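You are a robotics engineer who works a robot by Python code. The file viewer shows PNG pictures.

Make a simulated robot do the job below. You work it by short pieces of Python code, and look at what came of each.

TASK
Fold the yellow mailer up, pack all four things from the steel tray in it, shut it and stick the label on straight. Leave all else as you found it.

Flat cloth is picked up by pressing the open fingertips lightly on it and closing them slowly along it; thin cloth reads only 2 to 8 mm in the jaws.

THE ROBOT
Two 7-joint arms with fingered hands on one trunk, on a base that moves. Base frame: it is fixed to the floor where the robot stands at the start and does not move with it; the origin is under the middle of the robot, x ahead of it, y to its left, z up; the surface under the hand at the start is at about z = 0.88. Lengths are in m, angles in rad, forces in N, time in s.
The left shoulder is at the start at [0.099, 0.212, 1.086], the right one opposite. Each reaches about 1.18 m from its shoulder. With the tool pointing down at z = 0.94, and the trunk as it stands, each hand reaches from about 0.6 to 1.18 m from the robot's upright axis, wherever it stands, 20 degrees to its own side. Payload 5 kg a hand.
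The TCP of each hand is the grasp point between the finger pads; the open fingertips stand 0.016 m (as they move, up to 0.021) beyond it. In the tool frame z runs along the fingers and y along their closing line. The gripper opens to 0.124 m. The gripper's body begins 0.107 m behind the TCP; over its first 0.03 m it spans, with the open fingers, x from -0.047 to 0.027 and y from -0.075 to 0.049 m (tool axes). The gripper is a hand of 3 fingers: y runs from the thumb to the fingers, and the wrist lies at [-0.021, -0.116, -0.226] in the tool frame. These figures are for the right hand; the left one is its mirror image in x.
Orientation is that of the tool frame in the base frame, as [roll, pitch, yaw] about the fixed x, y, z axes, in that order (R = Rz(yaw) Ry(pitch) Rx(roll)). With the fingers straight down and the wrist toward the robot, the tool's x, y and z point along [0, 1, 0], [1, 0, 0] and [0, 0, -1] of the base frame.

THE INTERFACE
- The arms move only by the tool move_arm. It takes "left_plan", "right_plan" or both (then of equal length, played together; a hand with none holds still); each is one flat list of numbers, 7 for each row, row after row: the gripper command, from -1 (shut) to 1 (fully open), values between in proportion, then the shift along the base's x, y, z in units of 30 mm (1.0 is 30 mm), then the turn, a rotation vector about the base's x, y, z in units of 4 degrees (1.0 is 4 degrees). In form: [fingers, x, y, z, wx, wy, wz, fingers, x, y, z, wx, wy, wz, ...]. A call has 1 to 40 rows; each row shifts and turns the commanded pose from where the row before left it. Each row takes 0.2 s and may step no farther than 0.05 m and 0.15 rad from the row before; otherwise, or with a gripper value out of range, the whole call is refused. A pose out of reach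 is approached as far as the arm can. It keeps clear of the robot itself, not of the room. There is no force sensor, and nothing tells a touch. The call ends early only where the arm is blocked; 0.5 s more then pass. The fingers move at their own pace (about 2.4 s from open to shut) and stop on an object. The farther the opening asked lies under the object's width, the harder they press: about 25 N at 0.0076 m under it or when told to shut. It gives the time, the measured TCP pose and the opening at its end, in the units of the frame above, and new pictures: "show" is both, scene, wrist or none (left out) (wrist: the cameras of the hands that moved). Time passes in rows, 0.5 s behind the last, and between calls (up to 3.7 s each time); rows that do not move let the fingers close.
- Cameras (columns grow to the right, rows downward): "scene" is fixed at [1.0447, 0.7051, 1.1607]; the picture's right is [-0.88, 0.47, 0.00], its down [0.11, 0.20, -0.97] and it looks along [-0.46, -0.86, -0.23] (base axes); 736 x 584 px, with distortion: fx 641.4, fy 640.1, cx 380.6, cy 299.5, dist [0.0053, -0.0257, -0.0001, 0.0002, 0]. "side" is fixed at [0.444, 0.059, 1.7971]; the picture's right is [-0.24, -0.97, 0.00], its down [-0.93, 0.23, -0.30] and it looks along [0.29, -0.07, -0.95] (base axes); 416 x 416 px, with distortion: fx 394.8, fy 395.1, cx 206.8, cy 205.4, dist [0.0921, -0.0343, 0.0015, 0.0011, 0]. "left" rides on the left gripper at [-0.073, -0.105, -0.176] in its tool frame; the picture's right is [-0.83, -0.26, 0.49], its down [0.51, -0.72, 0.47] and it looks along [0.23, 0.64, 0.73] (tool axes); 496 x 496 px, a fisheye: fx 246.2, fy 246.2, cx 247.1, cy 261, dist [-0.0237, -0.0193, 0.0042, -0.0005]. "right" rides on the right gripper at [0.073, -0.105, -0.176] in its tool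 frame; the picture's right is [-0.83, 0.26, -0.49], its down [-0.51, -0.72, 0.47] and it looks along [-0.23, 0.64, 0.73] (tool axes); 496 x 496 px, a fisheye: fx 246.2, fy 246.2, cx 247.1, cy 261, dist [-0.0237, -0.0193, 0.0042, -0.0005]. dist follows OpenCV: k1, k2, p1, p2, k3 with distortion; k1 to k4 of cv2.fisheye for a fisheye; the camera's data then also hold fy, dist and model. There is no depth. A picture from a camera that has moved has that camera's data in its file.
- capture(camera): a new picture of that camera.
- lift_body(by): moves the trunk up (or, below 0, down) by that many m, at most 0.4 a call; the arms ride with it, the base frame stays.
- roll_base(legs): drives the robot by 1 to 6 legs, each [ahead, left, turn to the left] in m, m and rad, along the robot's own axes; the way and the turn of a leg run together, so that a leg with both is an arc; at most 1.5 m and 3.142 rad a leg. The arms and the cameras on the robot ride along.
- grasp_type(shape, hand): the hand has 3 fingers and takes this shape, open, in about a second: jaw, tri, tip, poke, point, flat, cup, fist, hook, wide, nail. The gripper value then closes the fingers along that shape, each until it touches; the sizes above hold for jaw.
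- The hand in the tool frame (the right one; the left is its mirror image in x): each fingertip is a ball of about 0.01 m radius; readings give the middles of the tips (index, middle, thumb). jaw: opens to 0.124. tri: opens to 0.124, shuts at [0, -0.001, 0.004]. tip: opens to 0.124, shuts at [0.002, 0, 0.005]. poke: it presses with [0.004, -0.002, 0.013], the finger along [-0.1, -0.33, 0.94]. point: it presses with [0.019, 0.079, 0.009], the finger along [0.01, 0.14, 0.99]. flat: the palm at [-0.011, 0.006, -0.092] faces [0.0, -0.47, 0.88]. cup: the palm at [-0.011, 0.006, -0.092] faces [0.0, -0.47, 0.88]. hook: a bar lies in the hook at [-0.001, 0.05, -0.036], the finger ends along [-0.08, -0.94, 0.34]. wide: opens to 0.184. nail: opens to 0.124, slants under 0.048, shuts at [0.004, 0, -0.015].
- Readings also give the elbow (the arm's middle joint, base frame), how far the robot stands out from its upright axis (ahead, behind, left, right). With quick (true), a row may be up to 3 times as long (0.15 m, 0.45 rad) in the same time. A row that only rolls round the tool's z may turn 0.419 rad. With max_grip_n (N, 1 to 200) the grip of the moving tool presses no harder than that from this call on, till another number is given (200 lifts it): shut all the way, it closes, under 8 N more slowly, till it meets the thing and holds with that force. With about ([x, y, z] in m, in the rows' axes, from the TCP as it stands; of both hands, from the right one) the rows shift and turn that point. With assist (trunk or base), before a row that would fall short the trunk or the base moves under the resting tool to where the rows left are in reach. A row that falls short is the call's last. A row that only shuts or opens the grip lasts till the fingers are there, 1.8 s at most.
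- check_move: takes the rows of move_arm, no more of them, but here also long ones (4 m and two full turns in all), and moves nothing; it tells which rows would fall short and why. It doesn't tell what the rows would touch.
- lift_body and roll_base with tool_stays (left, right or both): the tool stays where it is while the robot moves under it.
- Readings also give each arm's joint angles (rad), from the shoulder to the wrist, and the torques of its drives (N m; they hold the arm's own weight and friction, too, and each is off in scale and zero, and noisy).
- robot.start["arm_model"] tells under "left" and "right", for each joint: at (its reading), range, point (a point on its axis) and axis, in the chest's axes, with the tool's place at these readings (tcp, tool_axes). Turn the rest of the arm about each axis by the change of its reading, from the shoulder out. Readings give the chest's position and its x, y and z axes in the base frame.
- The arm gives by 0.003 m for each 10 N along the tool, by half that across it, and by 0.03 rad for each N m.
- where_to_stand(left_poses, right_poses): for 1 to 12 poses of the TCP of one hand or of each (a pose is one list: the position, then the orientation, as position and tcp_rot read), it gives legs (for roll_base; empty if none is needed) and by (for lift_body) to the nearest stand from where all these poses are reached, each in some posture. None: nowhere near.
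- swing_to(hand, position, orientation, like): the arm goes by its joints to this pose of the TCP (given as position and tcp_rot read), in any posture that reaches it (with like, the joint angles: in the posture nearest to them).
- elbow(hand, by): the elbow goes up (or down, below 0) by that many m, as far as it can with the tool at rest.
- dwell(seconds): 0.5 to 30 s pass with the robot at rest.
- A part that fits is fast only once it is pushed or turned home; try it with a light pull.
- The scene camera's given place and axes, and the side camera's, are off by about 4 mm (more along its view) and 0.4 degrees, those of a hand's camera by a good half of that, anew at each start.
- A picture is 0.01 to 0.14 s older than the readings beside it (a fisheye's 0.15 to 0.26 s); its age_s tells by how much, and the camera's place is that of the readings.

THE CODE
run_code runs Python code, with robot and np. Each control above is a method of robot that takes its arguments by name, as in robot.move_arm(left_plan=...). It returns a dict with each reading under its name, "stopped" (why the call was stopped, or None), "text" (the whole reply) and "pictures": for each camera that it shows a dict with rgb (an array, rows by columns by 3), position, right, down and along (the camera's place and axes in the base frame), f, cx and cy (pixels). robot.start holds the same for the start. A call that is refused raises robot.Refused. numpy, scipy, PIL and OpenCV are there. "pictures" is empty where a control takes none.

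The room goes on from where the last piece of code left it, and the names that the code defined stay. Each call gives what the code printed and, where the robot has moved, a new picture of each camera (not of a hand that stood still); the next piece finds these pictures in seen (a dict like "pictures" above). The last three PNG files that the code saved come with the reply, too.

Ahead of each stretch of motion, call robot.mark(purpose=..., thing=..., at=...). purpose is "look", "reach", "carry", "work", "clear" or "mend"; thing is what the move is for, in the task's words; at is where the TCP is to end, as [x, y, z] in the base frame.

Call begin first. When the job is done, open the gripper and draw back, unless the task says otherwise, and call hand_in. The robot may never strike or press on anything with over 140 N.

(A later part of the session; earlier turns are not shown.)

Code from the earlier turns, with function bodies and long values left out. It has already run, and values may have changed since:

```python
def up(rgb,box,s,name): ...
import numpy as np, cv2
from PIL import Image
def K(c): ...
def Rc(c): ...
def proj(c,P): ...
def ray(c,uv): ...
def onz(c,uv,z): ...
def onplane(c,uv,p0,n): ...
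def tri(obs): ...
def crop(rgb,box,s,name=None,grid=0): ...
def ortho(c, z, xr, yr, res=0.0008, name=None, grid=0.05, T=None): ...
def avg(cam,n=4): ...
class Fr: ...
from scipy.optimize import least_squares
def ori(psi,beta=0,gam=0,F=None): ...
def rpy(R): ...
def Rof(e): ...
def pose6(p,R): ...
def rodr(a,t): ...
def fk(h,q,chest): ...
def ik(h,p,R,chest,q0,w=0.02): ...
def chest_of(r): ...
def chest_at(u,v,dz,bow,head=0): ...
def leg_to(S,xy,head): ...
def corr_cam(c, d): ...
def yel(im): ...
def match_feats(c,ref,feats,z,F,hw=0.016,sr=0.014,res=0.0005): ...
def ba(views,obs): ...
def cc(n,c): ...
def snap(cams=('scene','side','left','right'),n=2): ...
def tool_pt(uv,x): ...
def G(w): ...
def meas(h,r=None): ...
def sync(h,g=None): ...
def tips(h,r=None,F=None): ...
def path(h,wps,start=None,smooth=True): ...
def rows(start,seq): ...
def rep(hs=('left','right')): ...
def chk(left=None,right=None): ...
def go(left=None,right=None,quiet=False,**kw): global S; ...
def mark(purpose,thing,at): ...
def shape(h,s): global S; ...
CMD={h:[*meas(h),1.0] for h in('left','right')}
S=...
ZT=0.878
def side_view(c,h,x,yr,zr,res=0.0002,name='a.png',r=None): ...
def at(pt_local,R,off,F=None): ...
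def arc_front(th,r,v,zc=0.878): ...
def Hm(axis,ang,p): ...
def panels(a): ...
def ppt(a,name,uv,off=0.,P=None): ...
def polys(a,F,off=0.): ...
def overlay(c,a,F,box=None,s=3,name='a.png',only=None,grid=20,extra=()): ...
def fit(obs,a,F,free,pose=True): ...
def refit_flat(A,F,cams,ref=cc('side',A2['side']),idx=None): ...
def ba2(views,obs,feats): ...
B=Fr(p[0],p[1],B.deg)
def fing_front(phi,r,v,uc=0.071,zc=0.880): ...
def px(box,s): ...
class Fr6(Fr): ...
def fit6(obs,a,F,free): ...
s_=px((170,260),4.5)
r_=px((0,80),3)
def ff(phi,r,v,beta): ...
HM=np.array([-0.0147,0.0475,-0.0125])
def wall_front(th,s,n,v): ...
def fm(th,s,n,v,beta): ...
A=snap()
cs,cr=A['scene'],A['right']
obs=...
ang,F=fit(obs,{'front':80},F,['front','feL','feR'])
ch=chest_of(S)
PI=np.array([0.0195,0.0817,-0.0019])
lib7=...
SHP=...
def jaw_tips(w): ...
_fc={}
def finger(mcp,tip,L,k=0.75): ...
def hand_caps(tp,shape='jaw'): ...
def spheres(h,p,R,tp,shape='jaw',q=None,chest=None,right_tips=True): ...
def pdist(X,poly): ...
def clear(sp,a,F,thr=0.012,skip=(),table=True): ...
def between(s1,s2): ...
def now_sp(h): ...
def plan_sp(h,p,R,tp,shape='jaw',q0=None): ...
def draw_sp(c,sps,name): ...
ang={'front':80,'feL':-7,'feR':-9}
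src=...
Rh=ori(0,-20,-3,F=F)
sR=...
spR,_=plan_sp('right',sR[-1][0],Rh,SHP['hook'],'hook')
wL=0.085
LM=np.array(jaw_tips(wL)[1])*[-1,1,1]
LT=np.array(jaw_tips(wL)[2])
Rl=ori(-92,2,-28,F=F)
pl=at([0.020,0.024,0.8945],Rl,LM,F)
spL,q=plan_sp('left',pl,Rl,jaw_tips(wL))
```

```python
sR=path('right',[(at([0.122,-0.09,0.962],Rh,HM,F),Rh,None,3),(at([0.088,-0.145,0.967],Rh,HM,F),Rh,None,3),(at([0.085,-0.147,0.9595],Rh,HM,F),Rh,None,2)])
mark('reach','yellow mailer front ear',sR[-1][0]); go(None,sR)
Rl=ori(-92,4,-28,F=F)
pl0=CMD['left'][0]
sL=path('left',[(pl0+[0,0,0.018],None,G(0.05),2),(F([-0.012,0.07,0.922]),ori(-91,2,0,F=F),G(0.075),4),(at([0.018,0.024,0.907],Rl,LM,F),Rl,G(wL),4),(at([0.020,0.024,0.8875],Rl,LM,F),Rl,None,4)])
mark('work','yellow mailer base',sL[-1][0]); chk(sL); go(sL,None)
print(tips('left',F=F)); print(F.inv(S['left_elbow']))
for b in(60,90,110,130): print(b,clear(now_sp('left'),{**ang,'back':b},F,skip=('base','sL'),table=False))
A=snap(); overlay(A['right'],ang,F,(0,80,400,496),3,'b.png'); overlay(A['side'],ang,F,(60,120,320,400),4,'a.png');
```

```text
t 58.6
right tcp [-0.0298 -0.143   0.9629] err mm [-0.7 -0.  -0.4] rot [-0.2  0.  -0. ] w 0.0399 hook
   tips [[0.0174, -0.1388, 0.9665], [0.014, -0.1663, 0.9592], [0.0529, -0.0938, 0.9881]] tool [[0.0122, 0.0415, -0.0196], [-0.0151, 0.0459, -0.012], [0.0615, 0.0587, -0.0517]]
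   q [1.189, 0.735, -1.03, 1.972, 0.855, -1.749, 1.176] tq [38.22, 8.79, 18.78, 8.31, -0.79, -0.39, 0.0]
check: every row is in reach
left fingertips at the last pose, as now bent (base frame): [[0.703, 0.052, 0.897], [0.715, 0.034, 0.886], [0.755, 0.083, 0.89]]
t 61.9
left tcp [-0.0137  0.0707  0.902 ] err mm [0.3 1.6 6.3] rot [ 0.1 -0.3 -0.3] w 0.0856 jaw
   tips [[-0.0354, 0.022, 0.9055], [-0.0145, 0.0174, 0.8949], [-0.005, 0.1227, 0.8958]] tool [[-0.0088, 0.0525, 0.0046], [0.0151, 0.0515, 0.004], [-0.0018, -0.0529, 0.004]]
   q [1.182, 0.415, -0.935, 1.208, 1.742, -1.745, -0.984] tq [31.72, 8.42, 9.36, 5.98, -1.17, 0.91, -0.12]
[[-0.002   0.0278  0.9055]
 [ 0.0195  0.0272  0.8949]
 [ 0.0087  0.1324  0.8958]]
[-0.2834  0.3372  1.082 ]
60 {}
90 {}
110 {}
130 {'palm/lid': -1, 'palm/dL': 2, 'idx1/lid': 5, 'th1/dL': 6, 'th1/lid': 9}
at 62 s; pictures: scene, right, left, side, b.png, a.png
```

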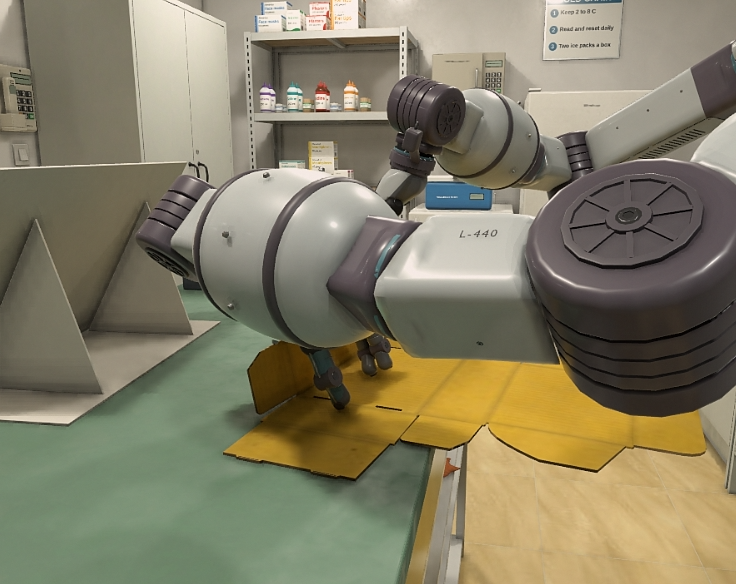

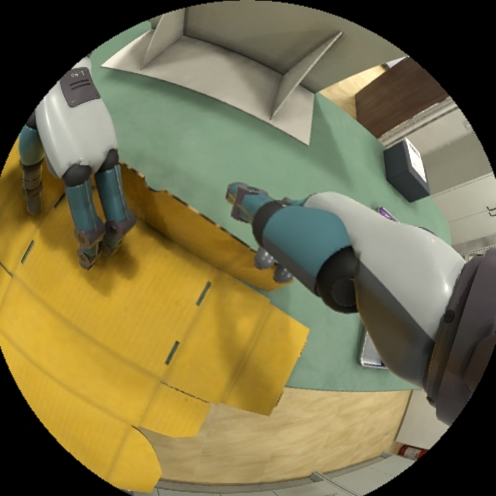

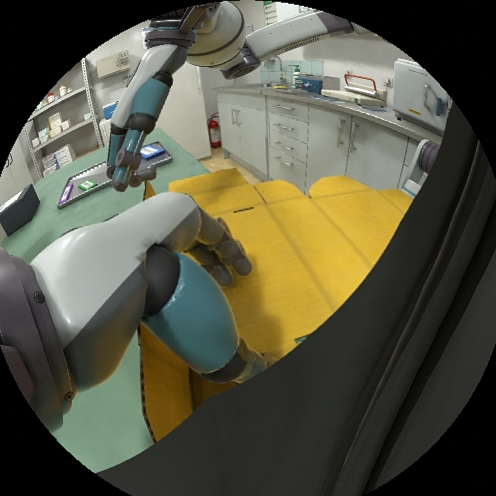

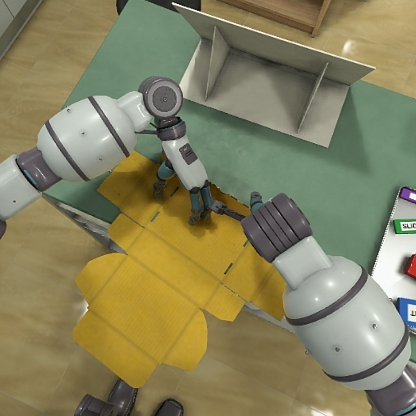

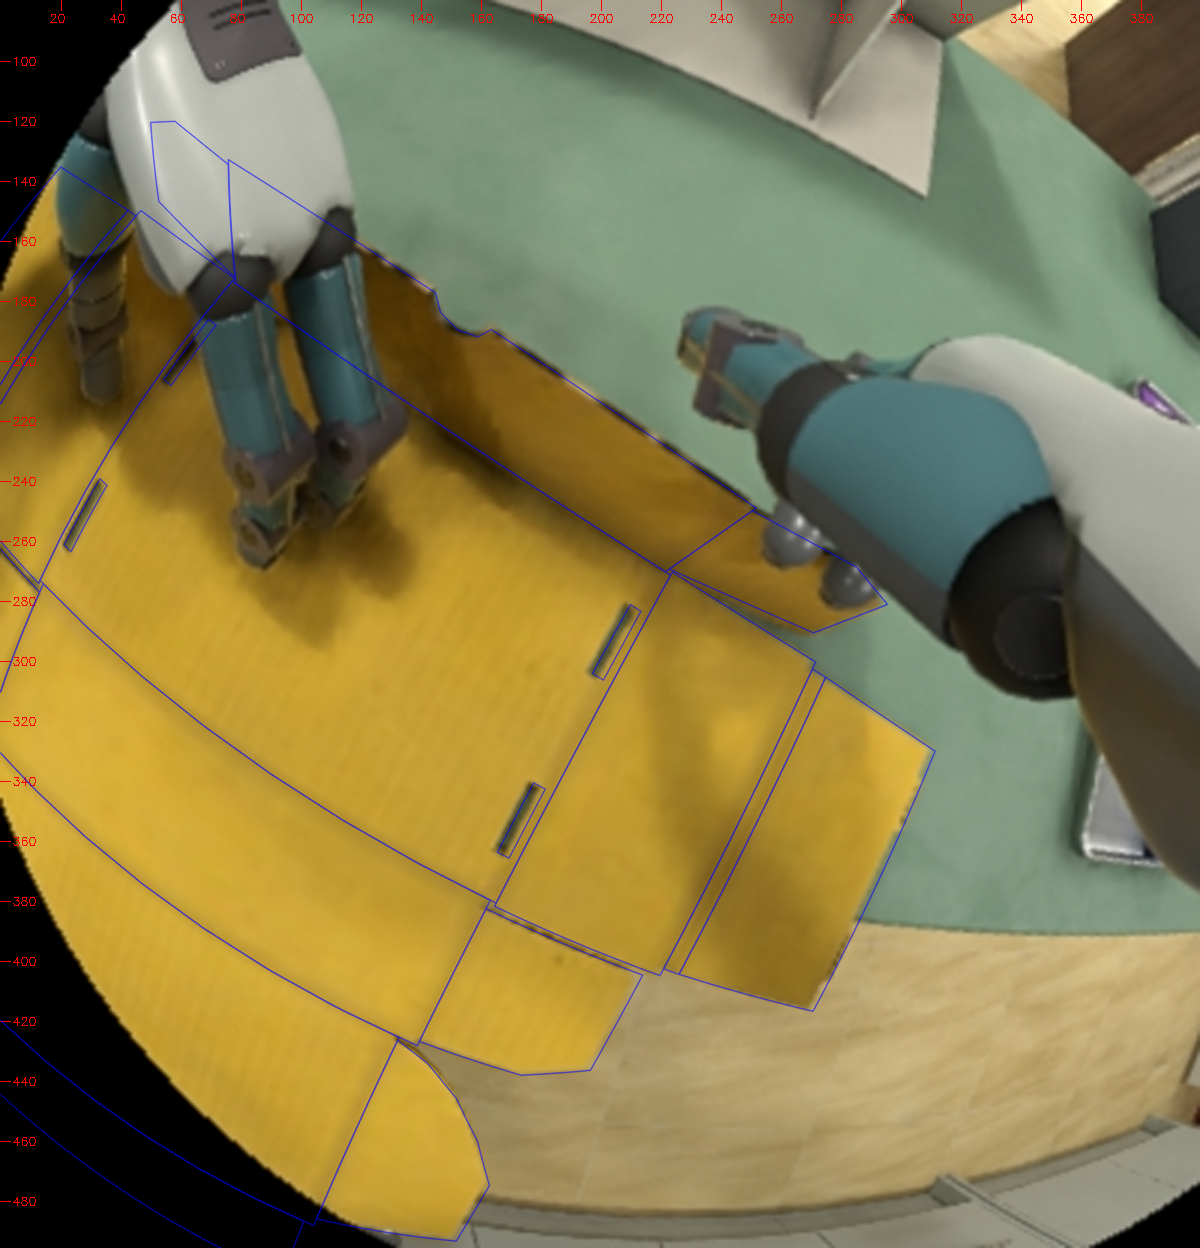

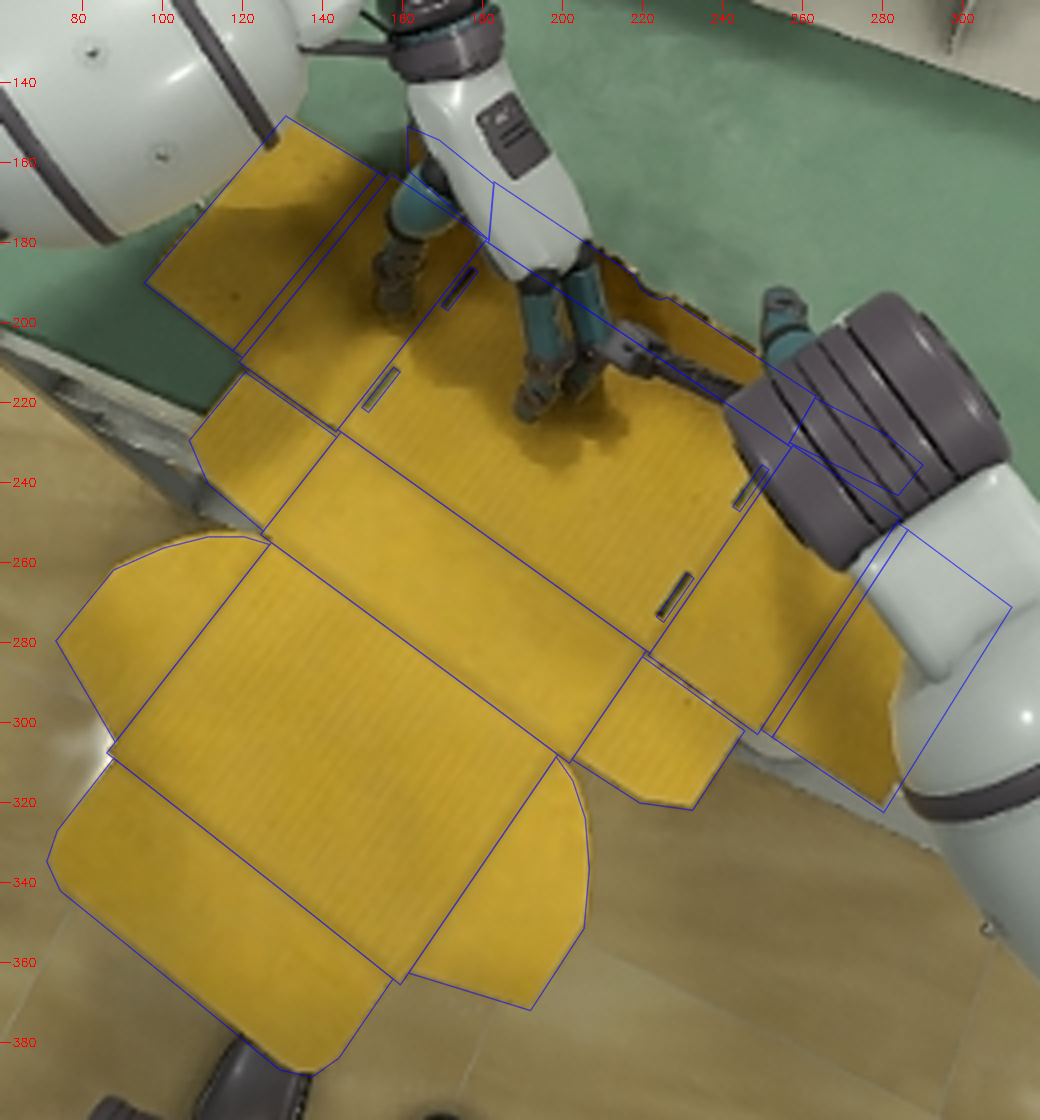

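```python
def ear_pt(name,th,s,hh,a,n=0.0115):
    sg=1 if name[-1]=='L' else -1; fu=1 if name[0]=='f' else -1
    return ppt({**a,name:th},name,(fu*(0.074+hh),sg*(0.111+s)),-n)
Re=ori(50,-20,0,F=F); spL=now_sp('left')
for th,s in((-25,0.06),(0,0.06),(45,0.057),(90,0.053),(120,0.05),(150,0.047)):
    p=ear_pt('feR',th,s,0.045,ang); sp,q=plan_sp('right',at(p,Re,PI,F),Re,SHP['point'],'point')
    print(th,p,clear(sp,{**ang,'feR':max(th,-9)},F),between(sp,spL))
p=ear_pt('feR',-35,0.062,0.06,ang)
sp,q=plan_sp('right',at(p,Re,PI,F),Re,SHP['hook'],'hook'); print(p,clear(sp,ang,F))
```

```text
-25 [ 0.1171 -0.1605  0.9191] {} ('idx2', 'mid1', 162)
0 [ 0.0931 -0.171   0.9233] {'idx3/feR': 0, 'idx2/feR': 5} ('idx2', 'mid1', 162)
45 [ 0.0501 -0.1594  0.9309] {'idx2/feR': -1, 'idx3/feR': 0} ('idx2', 'mid1', 142)
90 [ 0.0296 -0.1225  0.9345] {'idx2/feR': -7, 'idx3/feR': -6} ('idx2', 'mid1', 104)
120 [ 0.0335 -0.096   0.9338] {'idx2/feR': -9, 'idx3/feR': -8} ('idx2', 'mid1', 78)
150 [ 0.0489 -0.076   0.9311] {'idx2/feR': -9, 'idx3/feR': -8} ('idx2', 'mid1', 59)
[ 0.1287 -0.1552  0.9323] {}
at 62 s; pictures: none, as the robot has not moved
```

```python
Re=ori(45,-18,0,F=F)
p0=[0.125,-0.165,0.935]
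sR=path('right',[(at([0.12,-0.15,0.967],Rh,HM,F),None,None,2),(at(p0,Re,PI,F),Re,None,7)])
for s in sR[::2]: print(clear(spheres('right',s[0],s[1],SHP['hook'],'hook'),ang,F,thr=0.005))
mark('reach','yellow mailer front ear',sR[-1][0]); go(None,sR); shape('right','point'); rep(('right',))
wp=[]
for th,s,be,n in((-9,0.06,-18,2),(20,0.059,-15,2),(55,0.056,-10,2),(90,0.053,-5,2),(120,0.05,-3,2),(150,0.047,-3,3)):
    R=ori(48,be,0,F=F); wp.append((at(ear_pt('feR',th,s,0.044,ang),R,PI,F),R,None,n))
sR=path('right',wp); mark('work','yellow mailer front ear',sR[-1][0]); go(None,sR); rep(('left',))
A=snap(); a2={**ang,'feR':140}; overlay(A['right'],a2,F,(0,80,400,496),3,'b.png'); overlay(A['side'],a2,F,(100,120,320,330),5,'a.png'); overlay(A['left'],a2,F,(60,100,330,330),4,'c.png');
```

```text
{}
{}
{}
{}
{}
t 64.4
right tcp [-0.001  -0.2517  0.9586] err mm [ 0.7 -0.3  0.2] rot [ 0.2 -0.1 -0. ] w 0.0399 hook
   tips [[0.0299, -0.2161, 0.9646], [0.0467, -0.2377, 0.956], [0.0241, -0.1607, 0.9899]] tool [[0.0122, 0.0415, -0.0196], [-0.0151, 0.0459, -0.012], [0.0615, 0.0587, -0.0517]]
   q [1.173, 0.944, -0.984, 1.859, 1.152, -1.363, 0.204] tq [38.19, 13.98, 20.39, 6.95, -0.08, 0.18, -0.08]
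right tcp [-0.0011 -0.2515  0.959 ] err mm [ 0.6 -0.2  0.6] rot [ 0.2 -0.1 -0.1] w 0.0 point
   tips [[0.0531, -0.1912, 0.9358], [0.0155, -0.2577, 1.0228], [0.0247, -0.2046, 0.9781]] tool [[0.0198, 0.082, -0.0019], [-0.0143, -0.0096, -0.0639], [0.0246, 0.0395, -0.0327]]
   q [1.175, 0.944, -0.984, 1.861, 1.15, -1.363, 0.206] tq [37.19, 14.1, 20.41, 7.31, 0.05, 0.11, -0.02]
t 69.1
right tcp [-0.0595 -0.1532  0.9344] err mm [-0.4  1.1  1.9] rot [-0.1 -0.2  0.2] w 0.1189 point
   tips [[-0.0088, -0.0913, 0.9314], [-0.0561, -0.1682, 1.0037], [-0.0425, -0.1117, 0.964]] tool [[0.0187, 0.0779, -0.001], [-0.0143, -0.0098, -0.0688], [0.0227, 0.0371, -0.0316]]
   q [1.007, 0.963, -0.983, 2.119, 0.901, -1.124, 0.394] tq [30.44, 13.56, 18.99, 8.78, -0.55, 0.5, -0.1]
left tcp [-0.0114  0.0697  0.9021] err mm [2.6 0.6 6.4] rot [ 0.  -0.2 -0.4] w 0.0843 jaw
   tips [[-0.0332, 0.0225, 0.906], [-0.0122, 0.0177, 0.8953], [-0.0041, 0.1199, 0.8962]] tool [[-0.0092, 0.0512, 0.0044], [0.0148, 0.0502, 0.0038], [-0.0029, -0.0508, 0.0043]]
   q [1.183, 0.414, -0.935, 1.206, 1.742, -1.749, -0.984] tq [33.38, 8.44, 9.35, 7.22, -0.89, 0.44, -0.32]
at 69 s; pictures: scene, right, side, b.png, a.png, c.png
```

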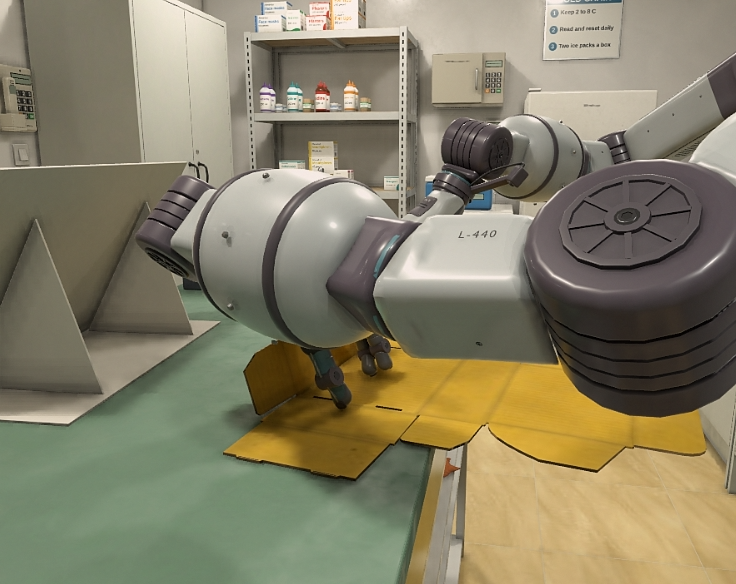

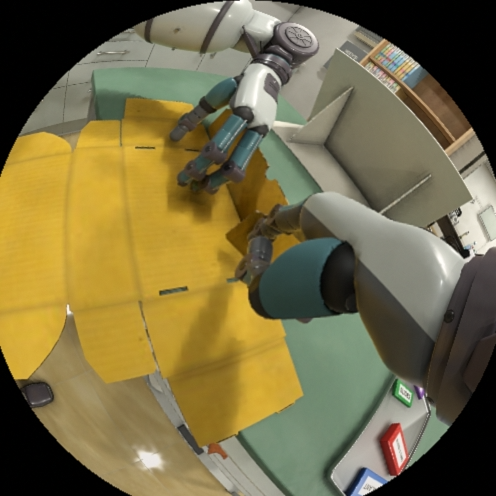

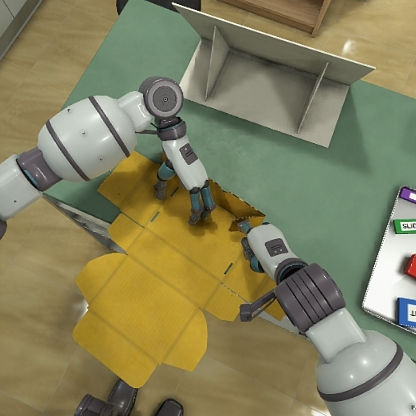

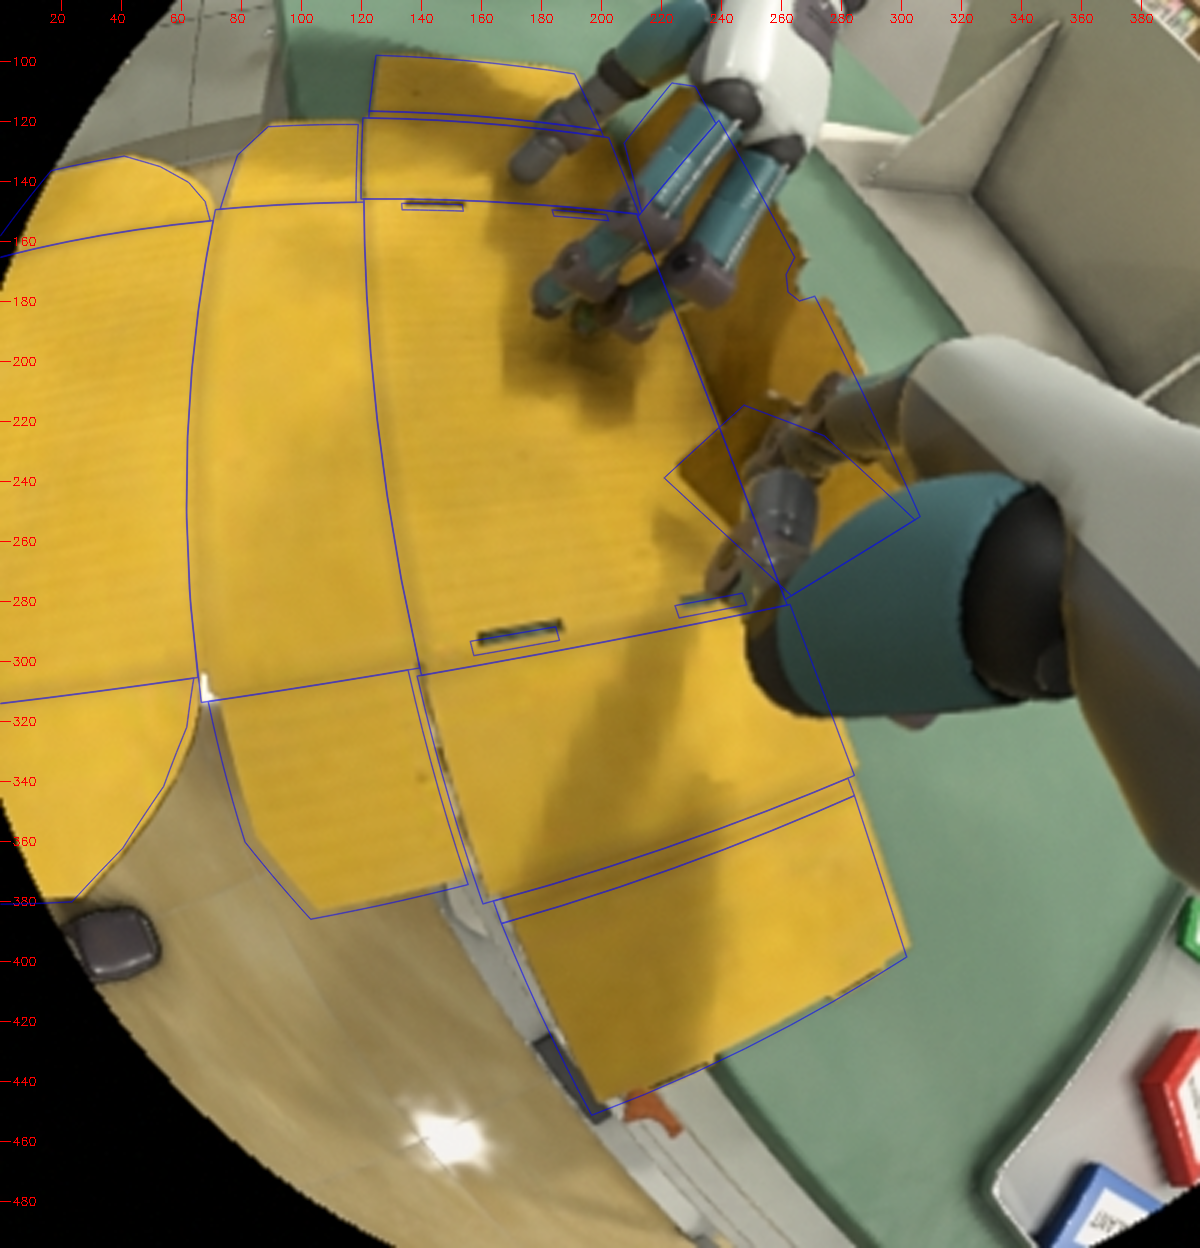

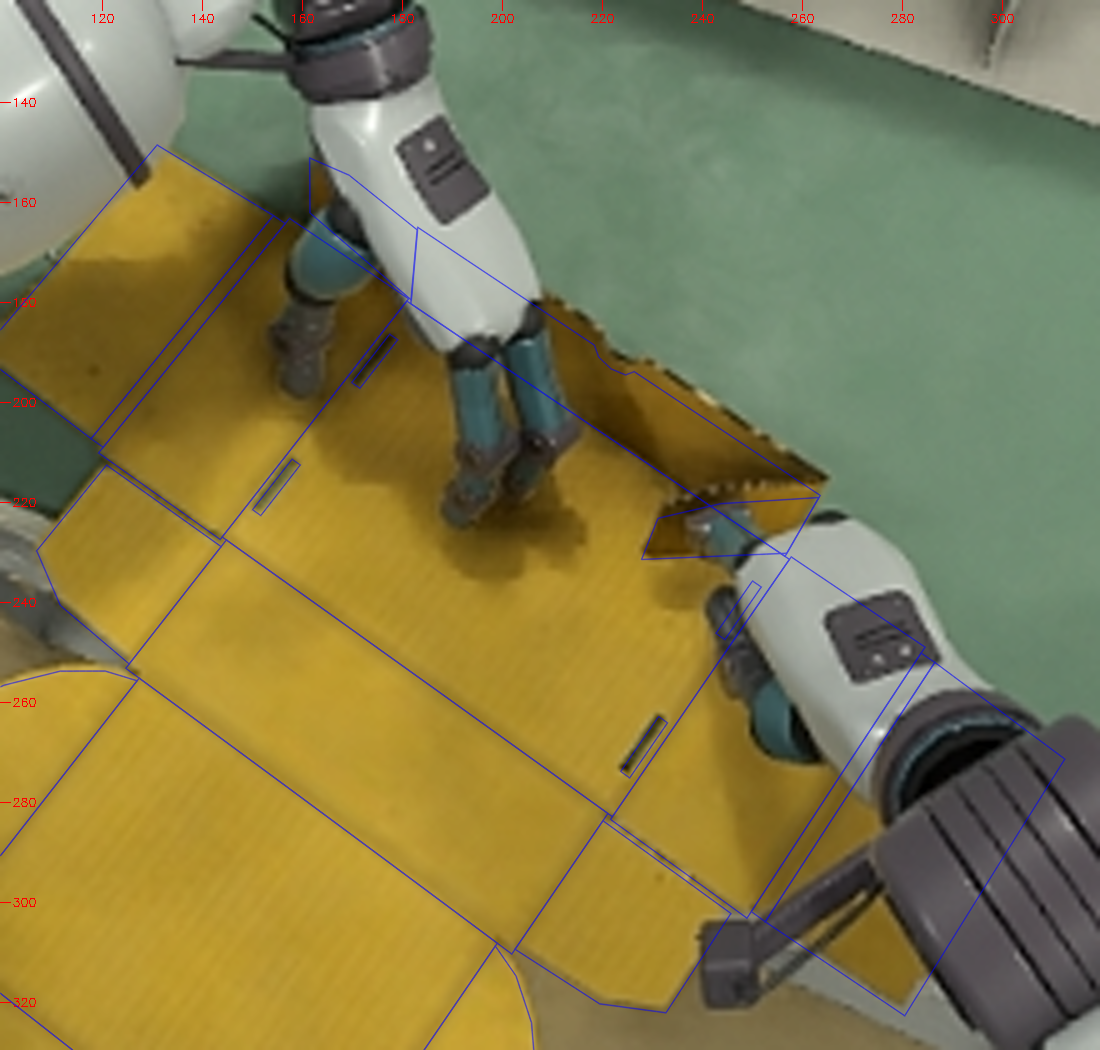

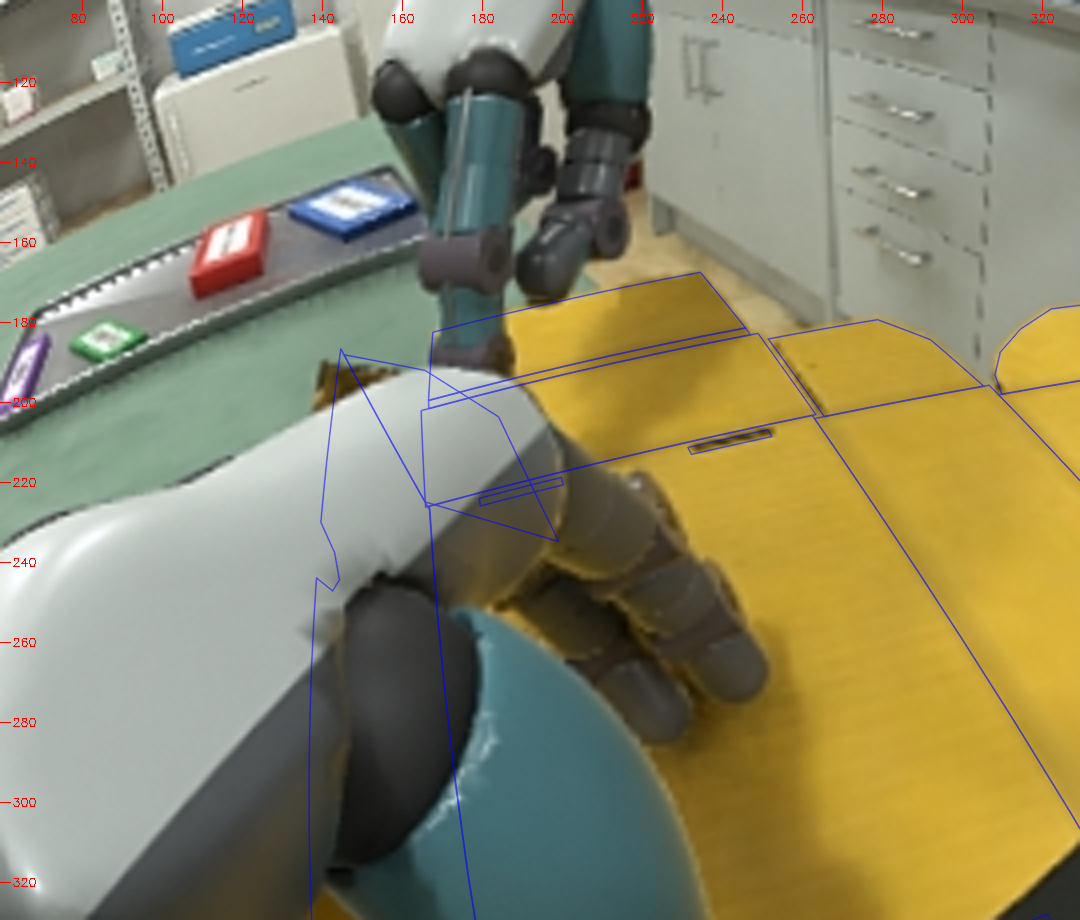

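```python
ang['feR']=80
def P_(p,o,n,off=PI,g=None,Fm=None): 
    R=ori(*o,F=Fm or F); return (at(p,R,off,Fm or F),R,g,n)
def scan(h,seq,tp,shape,a,step=2,other=None,thr=0.01,skip=(),Fm=None):
    q=S[h+'_joint angles']
    for i in list(range(0,len(seq)-1,step))+[len(seq)-1]:
        s=seq[i]; t=tp if tp is not None else jaw_tips((s[2]+1)*0.062)
        sp,q=plan_sp(h,s[0],s[1],t,shape,q); aa=a(i) if callable(a) else a
        c=clear(sp,aa,Fm or F,thr=thr,skip=skip); b=between(sp,other) if other is not None else None
        if c or (b and b[2]<20): print(i,c,b if b and b[2]<20 else '')
    print('end q',q.round(2),'elbow',F.inv(fk(h,q,chest_of(S))[2][3]))
sR=path('right',[P_([0.018,-0.10,0.934],(48,-3,0),3),P_([-0.01,-0.16,0.95],(48,8,0),3),P_([-0.12,-0.25,0.95],(48,35,0),5),P_([-0.175,-0.235,0.875],(45,62,0),4),P_([-0.165,-0.16,0.848],(42,70,0),3),P_([-0.141,0.045,0.850],(40,70,0),7)])
scan('right',sR,SHP['point'],'point',ang,other=now_sp('left')); chk(None,sR)
```

```text
4 {'idx3/feR': 10} 
18 {'idx1/dR': 7, 'idx2/dR': 8} 
20 {'idx1/lid': 4, 'idx2/lid': 5, 'idx1/dR': 9, 'idx3/lid': 10, 'idx2/dR': 10} 
22 {'idx1/lid': 3, 'idx2/lid': 4, 'idx2/back': 9, 'idx3/lid': 9} 
24 {'idx1/lid': 3, 'idx2/lid': 4, 'idx2/back': 8, 'idx3/back': 9, 'idx3/lid': 9} 
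end q [ 0.46  0.64 -1.34  1.74 -1.92 -1.01  2.31] elbow [-0.3886 -0.5534  0.9448]
check: every row is in reach
right fingertips at the last pose, as now bent (base frame): [[0.608, 0.155, 0.847], [0.51, 0.138, 0.788], [0.566, 0.166, 0.819]]
at 69 s; pictures: scene, side
```

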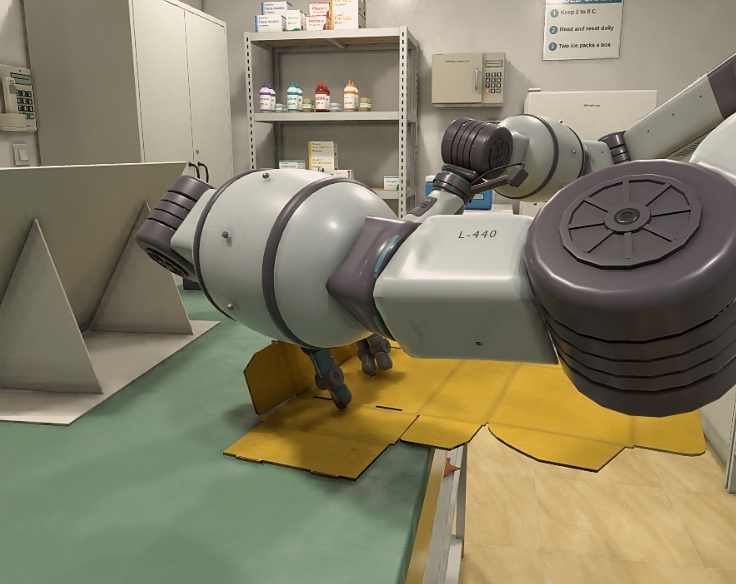

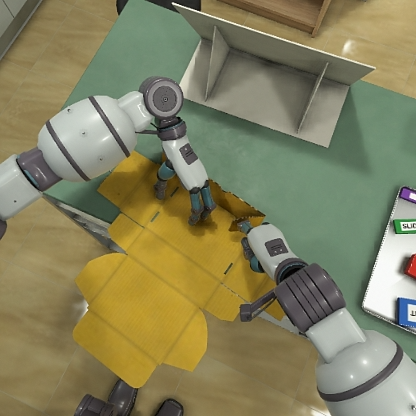

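```python
sR=path('right',[P_([0.018,-0.10,0.934],(48,-3,0),3),P_([-0.012,-0.16,0.952],(48,8,0),3),P_([-0.12,-0.255,0.95],(48,35,0),5),P_([-0.175,-0.24,0.872],(45,62,0),4),P_([-0.165,-0.165,0.842],(42,72,0),3),P_([-0.139,0.045,0.846],(40,72,0),7)])
mark('reach','yellow mailer back wall',sR[-1][0]); go(None,sR)
print(F.inv(S['right_elbow']),clear(now_sp('right'),ang,F,thr=0.03))
A=snap(); overlay(A['side'],ang,F,(60,120,330,400),4,'a.png'); overlay(A['left'],ang,F,(60,100,430,330),3.5,'c.png');
```

```text
t 75.4
right tcp [-0.1761  0.0361  0.7676] err mm [ 1.6 -0.7 -0.1] rot [-0.1  0.2 -0.2] w 0.0 point
   tips [[-0.164, 0.0643, 0.8412], [-0.2292, -0.0094, 0.7797], [-0.2032, 0.0471, 0.8127]] tool [[0.0189, 0.0775, 0.0], [-0.0143, -0.0098, -0.0688], [0.0227, 0.0371, -0.0316]]
   q [0.34, 0.593, -1.175, 1.702, -2.08, -0.941, 2.407] tq [14.5, 9.0, 8.85, 16.83, -1.02, -2.0, 0.01]
[-0.4297 -0.5435  0.9275] {'idx1/lid': 11, 'idx2/lid': 12, 'idx2/back': 16, 'idx3/back': 17, 'idx3/lid': 17, 'idx1/back': 19, 'palm/lid': 29}
at 75 s; pictures: scene, right, side, a.png, c.png
```

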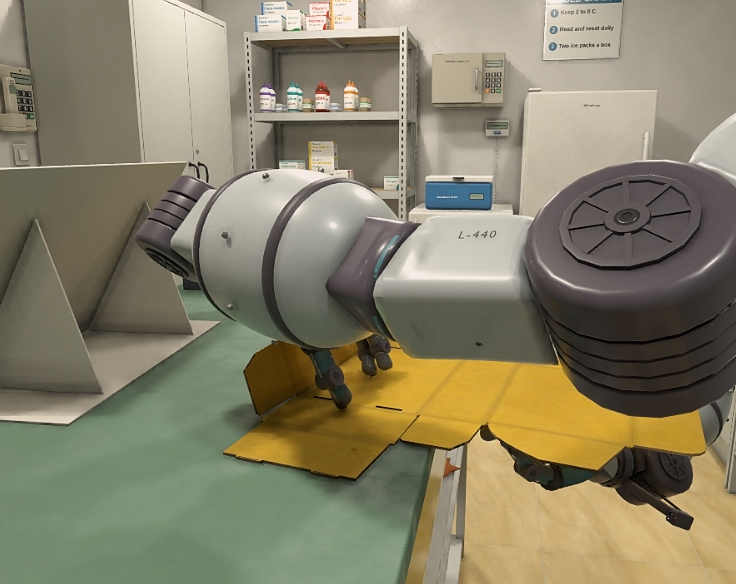

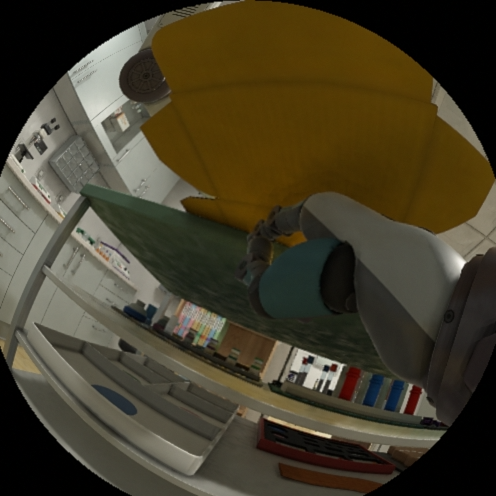

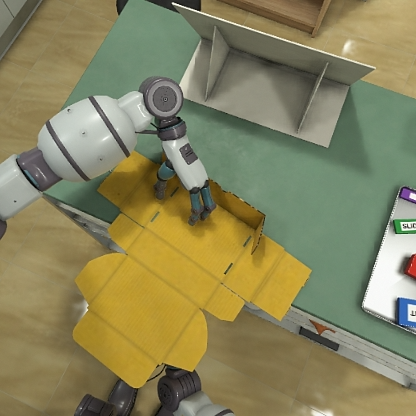

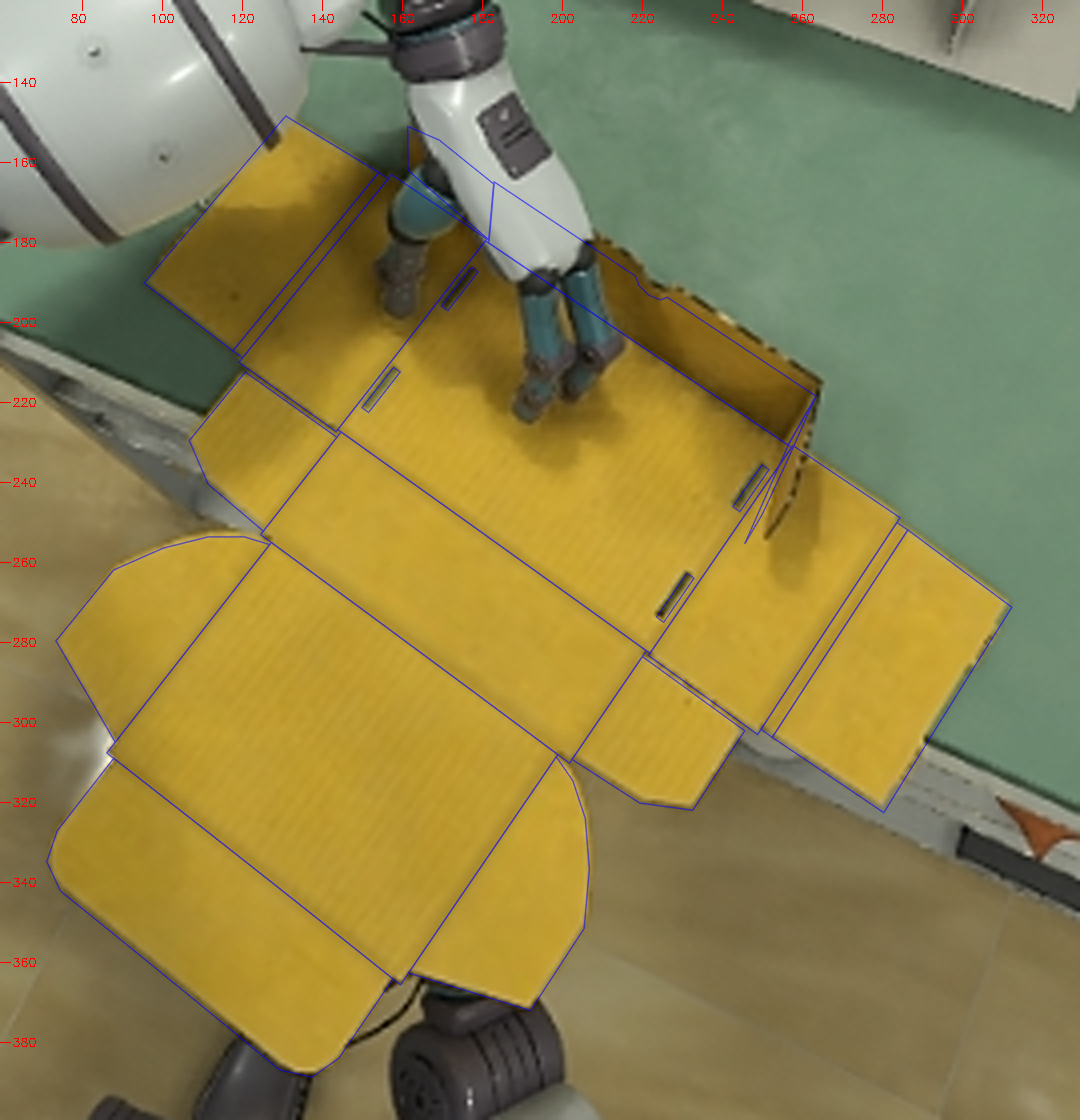

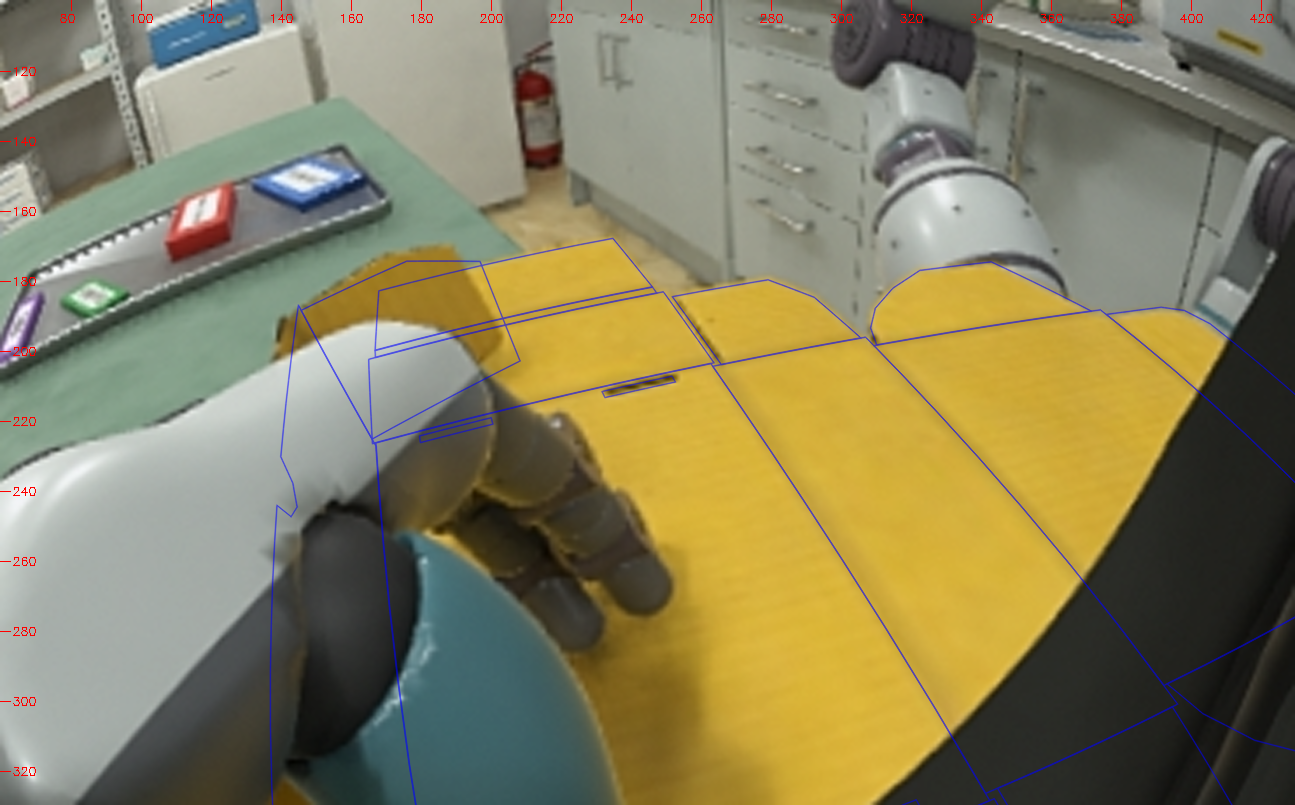

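```python
s_=px((60,120),4); l_=px((60,100),3.5)
obs=[(A['side'],'front',(0.147,-0.111),s_(823,382)),(A['side'],'feR',(0.128,-0.181),s_(766,538)),(A['side'],'feR',(0.142,-0.155),s_(795,494)),(A['left'],'feR',(0.128,-0.181),l_(453,245)),(A['left'],'feR',(0.078,-0.181),l_(502,350)),(A['left'],'feR',(0.142,-0.155),l_(403,250)),(A['left'],'front',(0.147,-0.111),l_(280,318))]
a2,_=fit(obs,ang,F,['front','feR'],pose=False)
overlay(A['scene'],a2,F,(200,320,420,490),5,'a.png');
```

```text
res [-1.4  2.9  4.7 -4.7  1.2 -6.7  3.2  1.7  1.4 -0.8 -2.1  1.5  4.  -3.2]
{'front': np.float64(78.6), 'feR': np.float64(70.0)} pose in B [-0.0388 -0.0056  0.    ] -11.03
at 75 s; pictures: a.png
```

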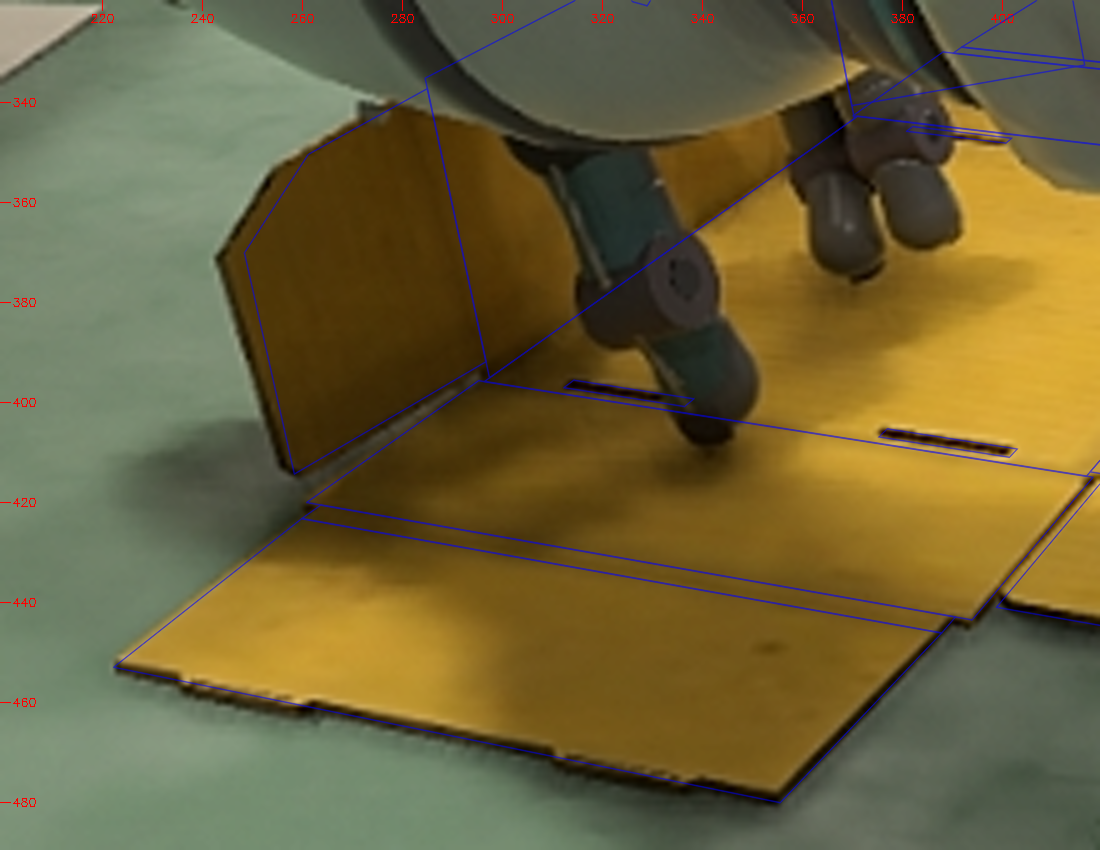

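```python
ang.update(front=75,feR=72)
PI=np.array([0.019,0.078,-0.0005])
def back_pt(th,s,v,n=0.0125): return ppt({'back':th},'back',(-0.074-s,v),-n)
bw=[(3,0.064,(40,72,0),3),(22,0.064,(41,68,0),3),(45,0.063,(42,56,0),3),(70,0.061,(44,42,0),3),(95,0.059,(45,30,0),3)]
sR=path('right',[P_(back_pt(th,s,0.045),o,n) for th,s,o,n in bw])
ths=np.interp(np.arange(1,16),[0,3,6,9,12,15],[0,3,22,45,70,95])
scan('right',sR,SHP['point'],'point',lambda i:{**ang,'back':ths[i]},step=1,other=now_sp('left'),thr=0.004); chk(None,sR)
```

```text
1 {'idx1/lid': -4, 'idx2/lid': -3, 'idx2/back': 0, 'idx3/lid': 0, 'idx3/back': 1} 
2 {'idx1/lid': -12, 'idx2/lid': -11, 'idx2/back': -9, 'idx3/lid': -9, 'idx3/back': -8} 
3 {'idx1/lid': -10, 'idx2/lid': -9, 'idx2/back': -8, 'idx3/lid': -8, 'idx3/back': -7} 
4 {'idx2/lid': -7, 'idx1/lid': -7, 'idx2/back': -6, 'idx3/lid': -6, 'idx3/back': -5} 
5 {'idx2/lid': -6, 'idx2/back': -5, 'idx3/lid': -5, 'idx3/back': -4, 'idx1/lid': -4} 
6 {'idx2/lid': -5, 'idx2/back': -4, 'idx3/lid': -4, 'idx3/back': -3, 'idx1/lid': -2} 
7 {'idx2/lid': -5, 'idx2/back': -4, 'idx3/lid': -4, 'idx3/back': -3, 'idx1/lid': -1} 
8 {'idx2/lid': -4, 'idx3/lid': -3, 'idx2/back': -2, 'idx3/back': -2, 'idx1/lid': 1} 
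9 {'idx2/lid': -2, 'idx2/back': -1, 'idx3/back': -1, 'idx3/lid': -1, 'idx1/lid': 3} 
10 {'idx2/lid': -2, 'idx2/back': -1, 'idx3/lid': -1, 'idx3/back': 0} 
11 {'idx2/lid': 0, 'idx2/back': 1, 'idx3/back': 1, 'idx3/lid': 1} 
12 {'idx3/back': 0, 'idx2/lid': 0, 'idx3/lid': 0, 'idx2/back': 1} 
13 {'idx3/back': -2, 'idx2/lid': -1, 'idx3/lid': 0, 'idx2/back': 1} 
14 {'idx3/back': 1} 
end q [ 0.75  0.89 -1.25  2.34 -0.28 -0.84  1.14] elbow [-0.2932 -0.6248  1.0524]
check: every row is in reach
right fingertips at the last pose, as now bent (base frame): [[0.644, 0.109, 0.937], [0.533, 0.085, 0.954], [0.594, 0.117, 0.945]]
at 75 s; pictures: scene, side
```

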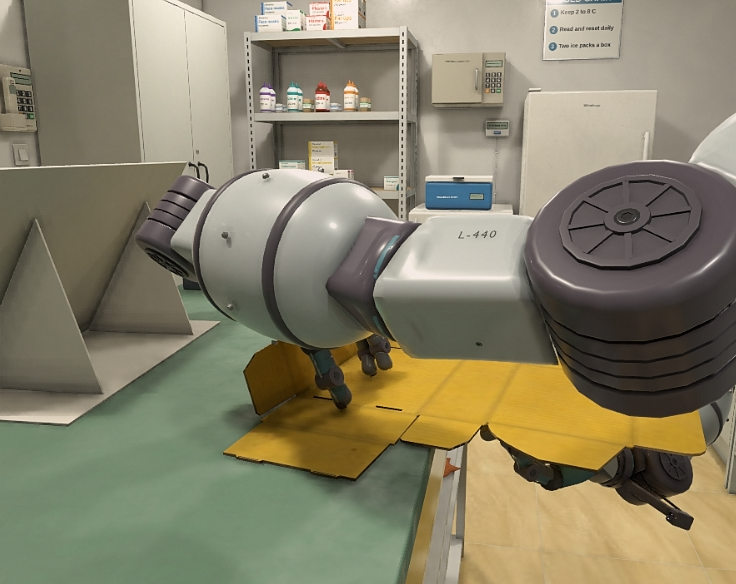

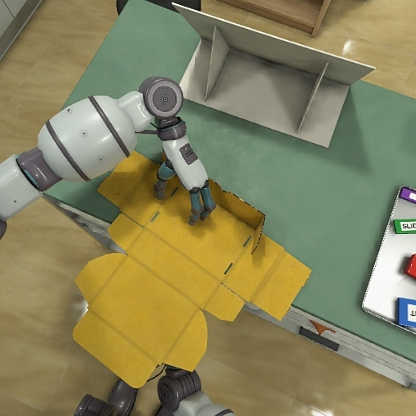

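```python
bw=[(0,0.059,(40,74,0),2),(20,0.059,(41,70,0),3),(45,0.059,(42,58,0),3),(70,0.059,(44,44,0),3),(95,0.058,(46,32,0),3)]
sR=path('right',[P_(back_pt(th,s,0.045),o,n) for th,s,o,n in bw])
mark('work','yellow mailer back wall',sR[-1][0]); go(None,sR); rep(('left',))
A=snap(); a2={**ang,'back':93}; overlay(A['side'],a2,F,(60,120,330,400),4,'a.png'); overlay(A['right'],a2,F,(0,0,496,496),2.5,'b.png'); overlay(A['scene'],a2,F,(200,100,560,490),3,'c.png');
```

```text
t 78.7
right tcp [-0.1561 -0.0005  0.8957] err mm [-1.2  0.5  0.7] rot [-0.2 -0.2  0.8] w 0.0 point
   tips [[-0.1125, 0.055, 0.9405], [-0.1843, -0.038, 0.9489], [-0.1576, 0.0267, 0.942]] tool [[0.0193, 0.0813, -0.0021], [-0.0143, -0.0098, -0.0688], [0.0227, 0.0371, -0.0316]]
   q [0.644, 0.874, -1.148, 2.32, -0.293, -0.756, 1.079] tq [22.83, 13.7, 15.64, 14.06, -1.64, -0.22, 0.23]
left tcp [-0.0111  0.0698  0.9021] err mm [2.9 0.7 6.4] rot [ 0.  -0.2  0. ] w 0.0847 jaw
   tips [[-0.0325, 0.0223, 0.906], [-0.012, 0.0169, 0.8945], [-0.0041, 0.12, 0.8962]] tool [[-0.0092, 0.0512, 0.0044], [0.0149, 0.0511, 0.0047], [-0.0029, -0.0508, 0.0043]]
   q [1.182, 0.414, -0.935, 1.204, 1.744, -1.747, -0.986] tq [33.23, 9.12, 9.41, 7.58, -0.81, 0.41, -0.29]
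at 79 s; pictures: scene, right, side, a.png, b.png, c.png
```

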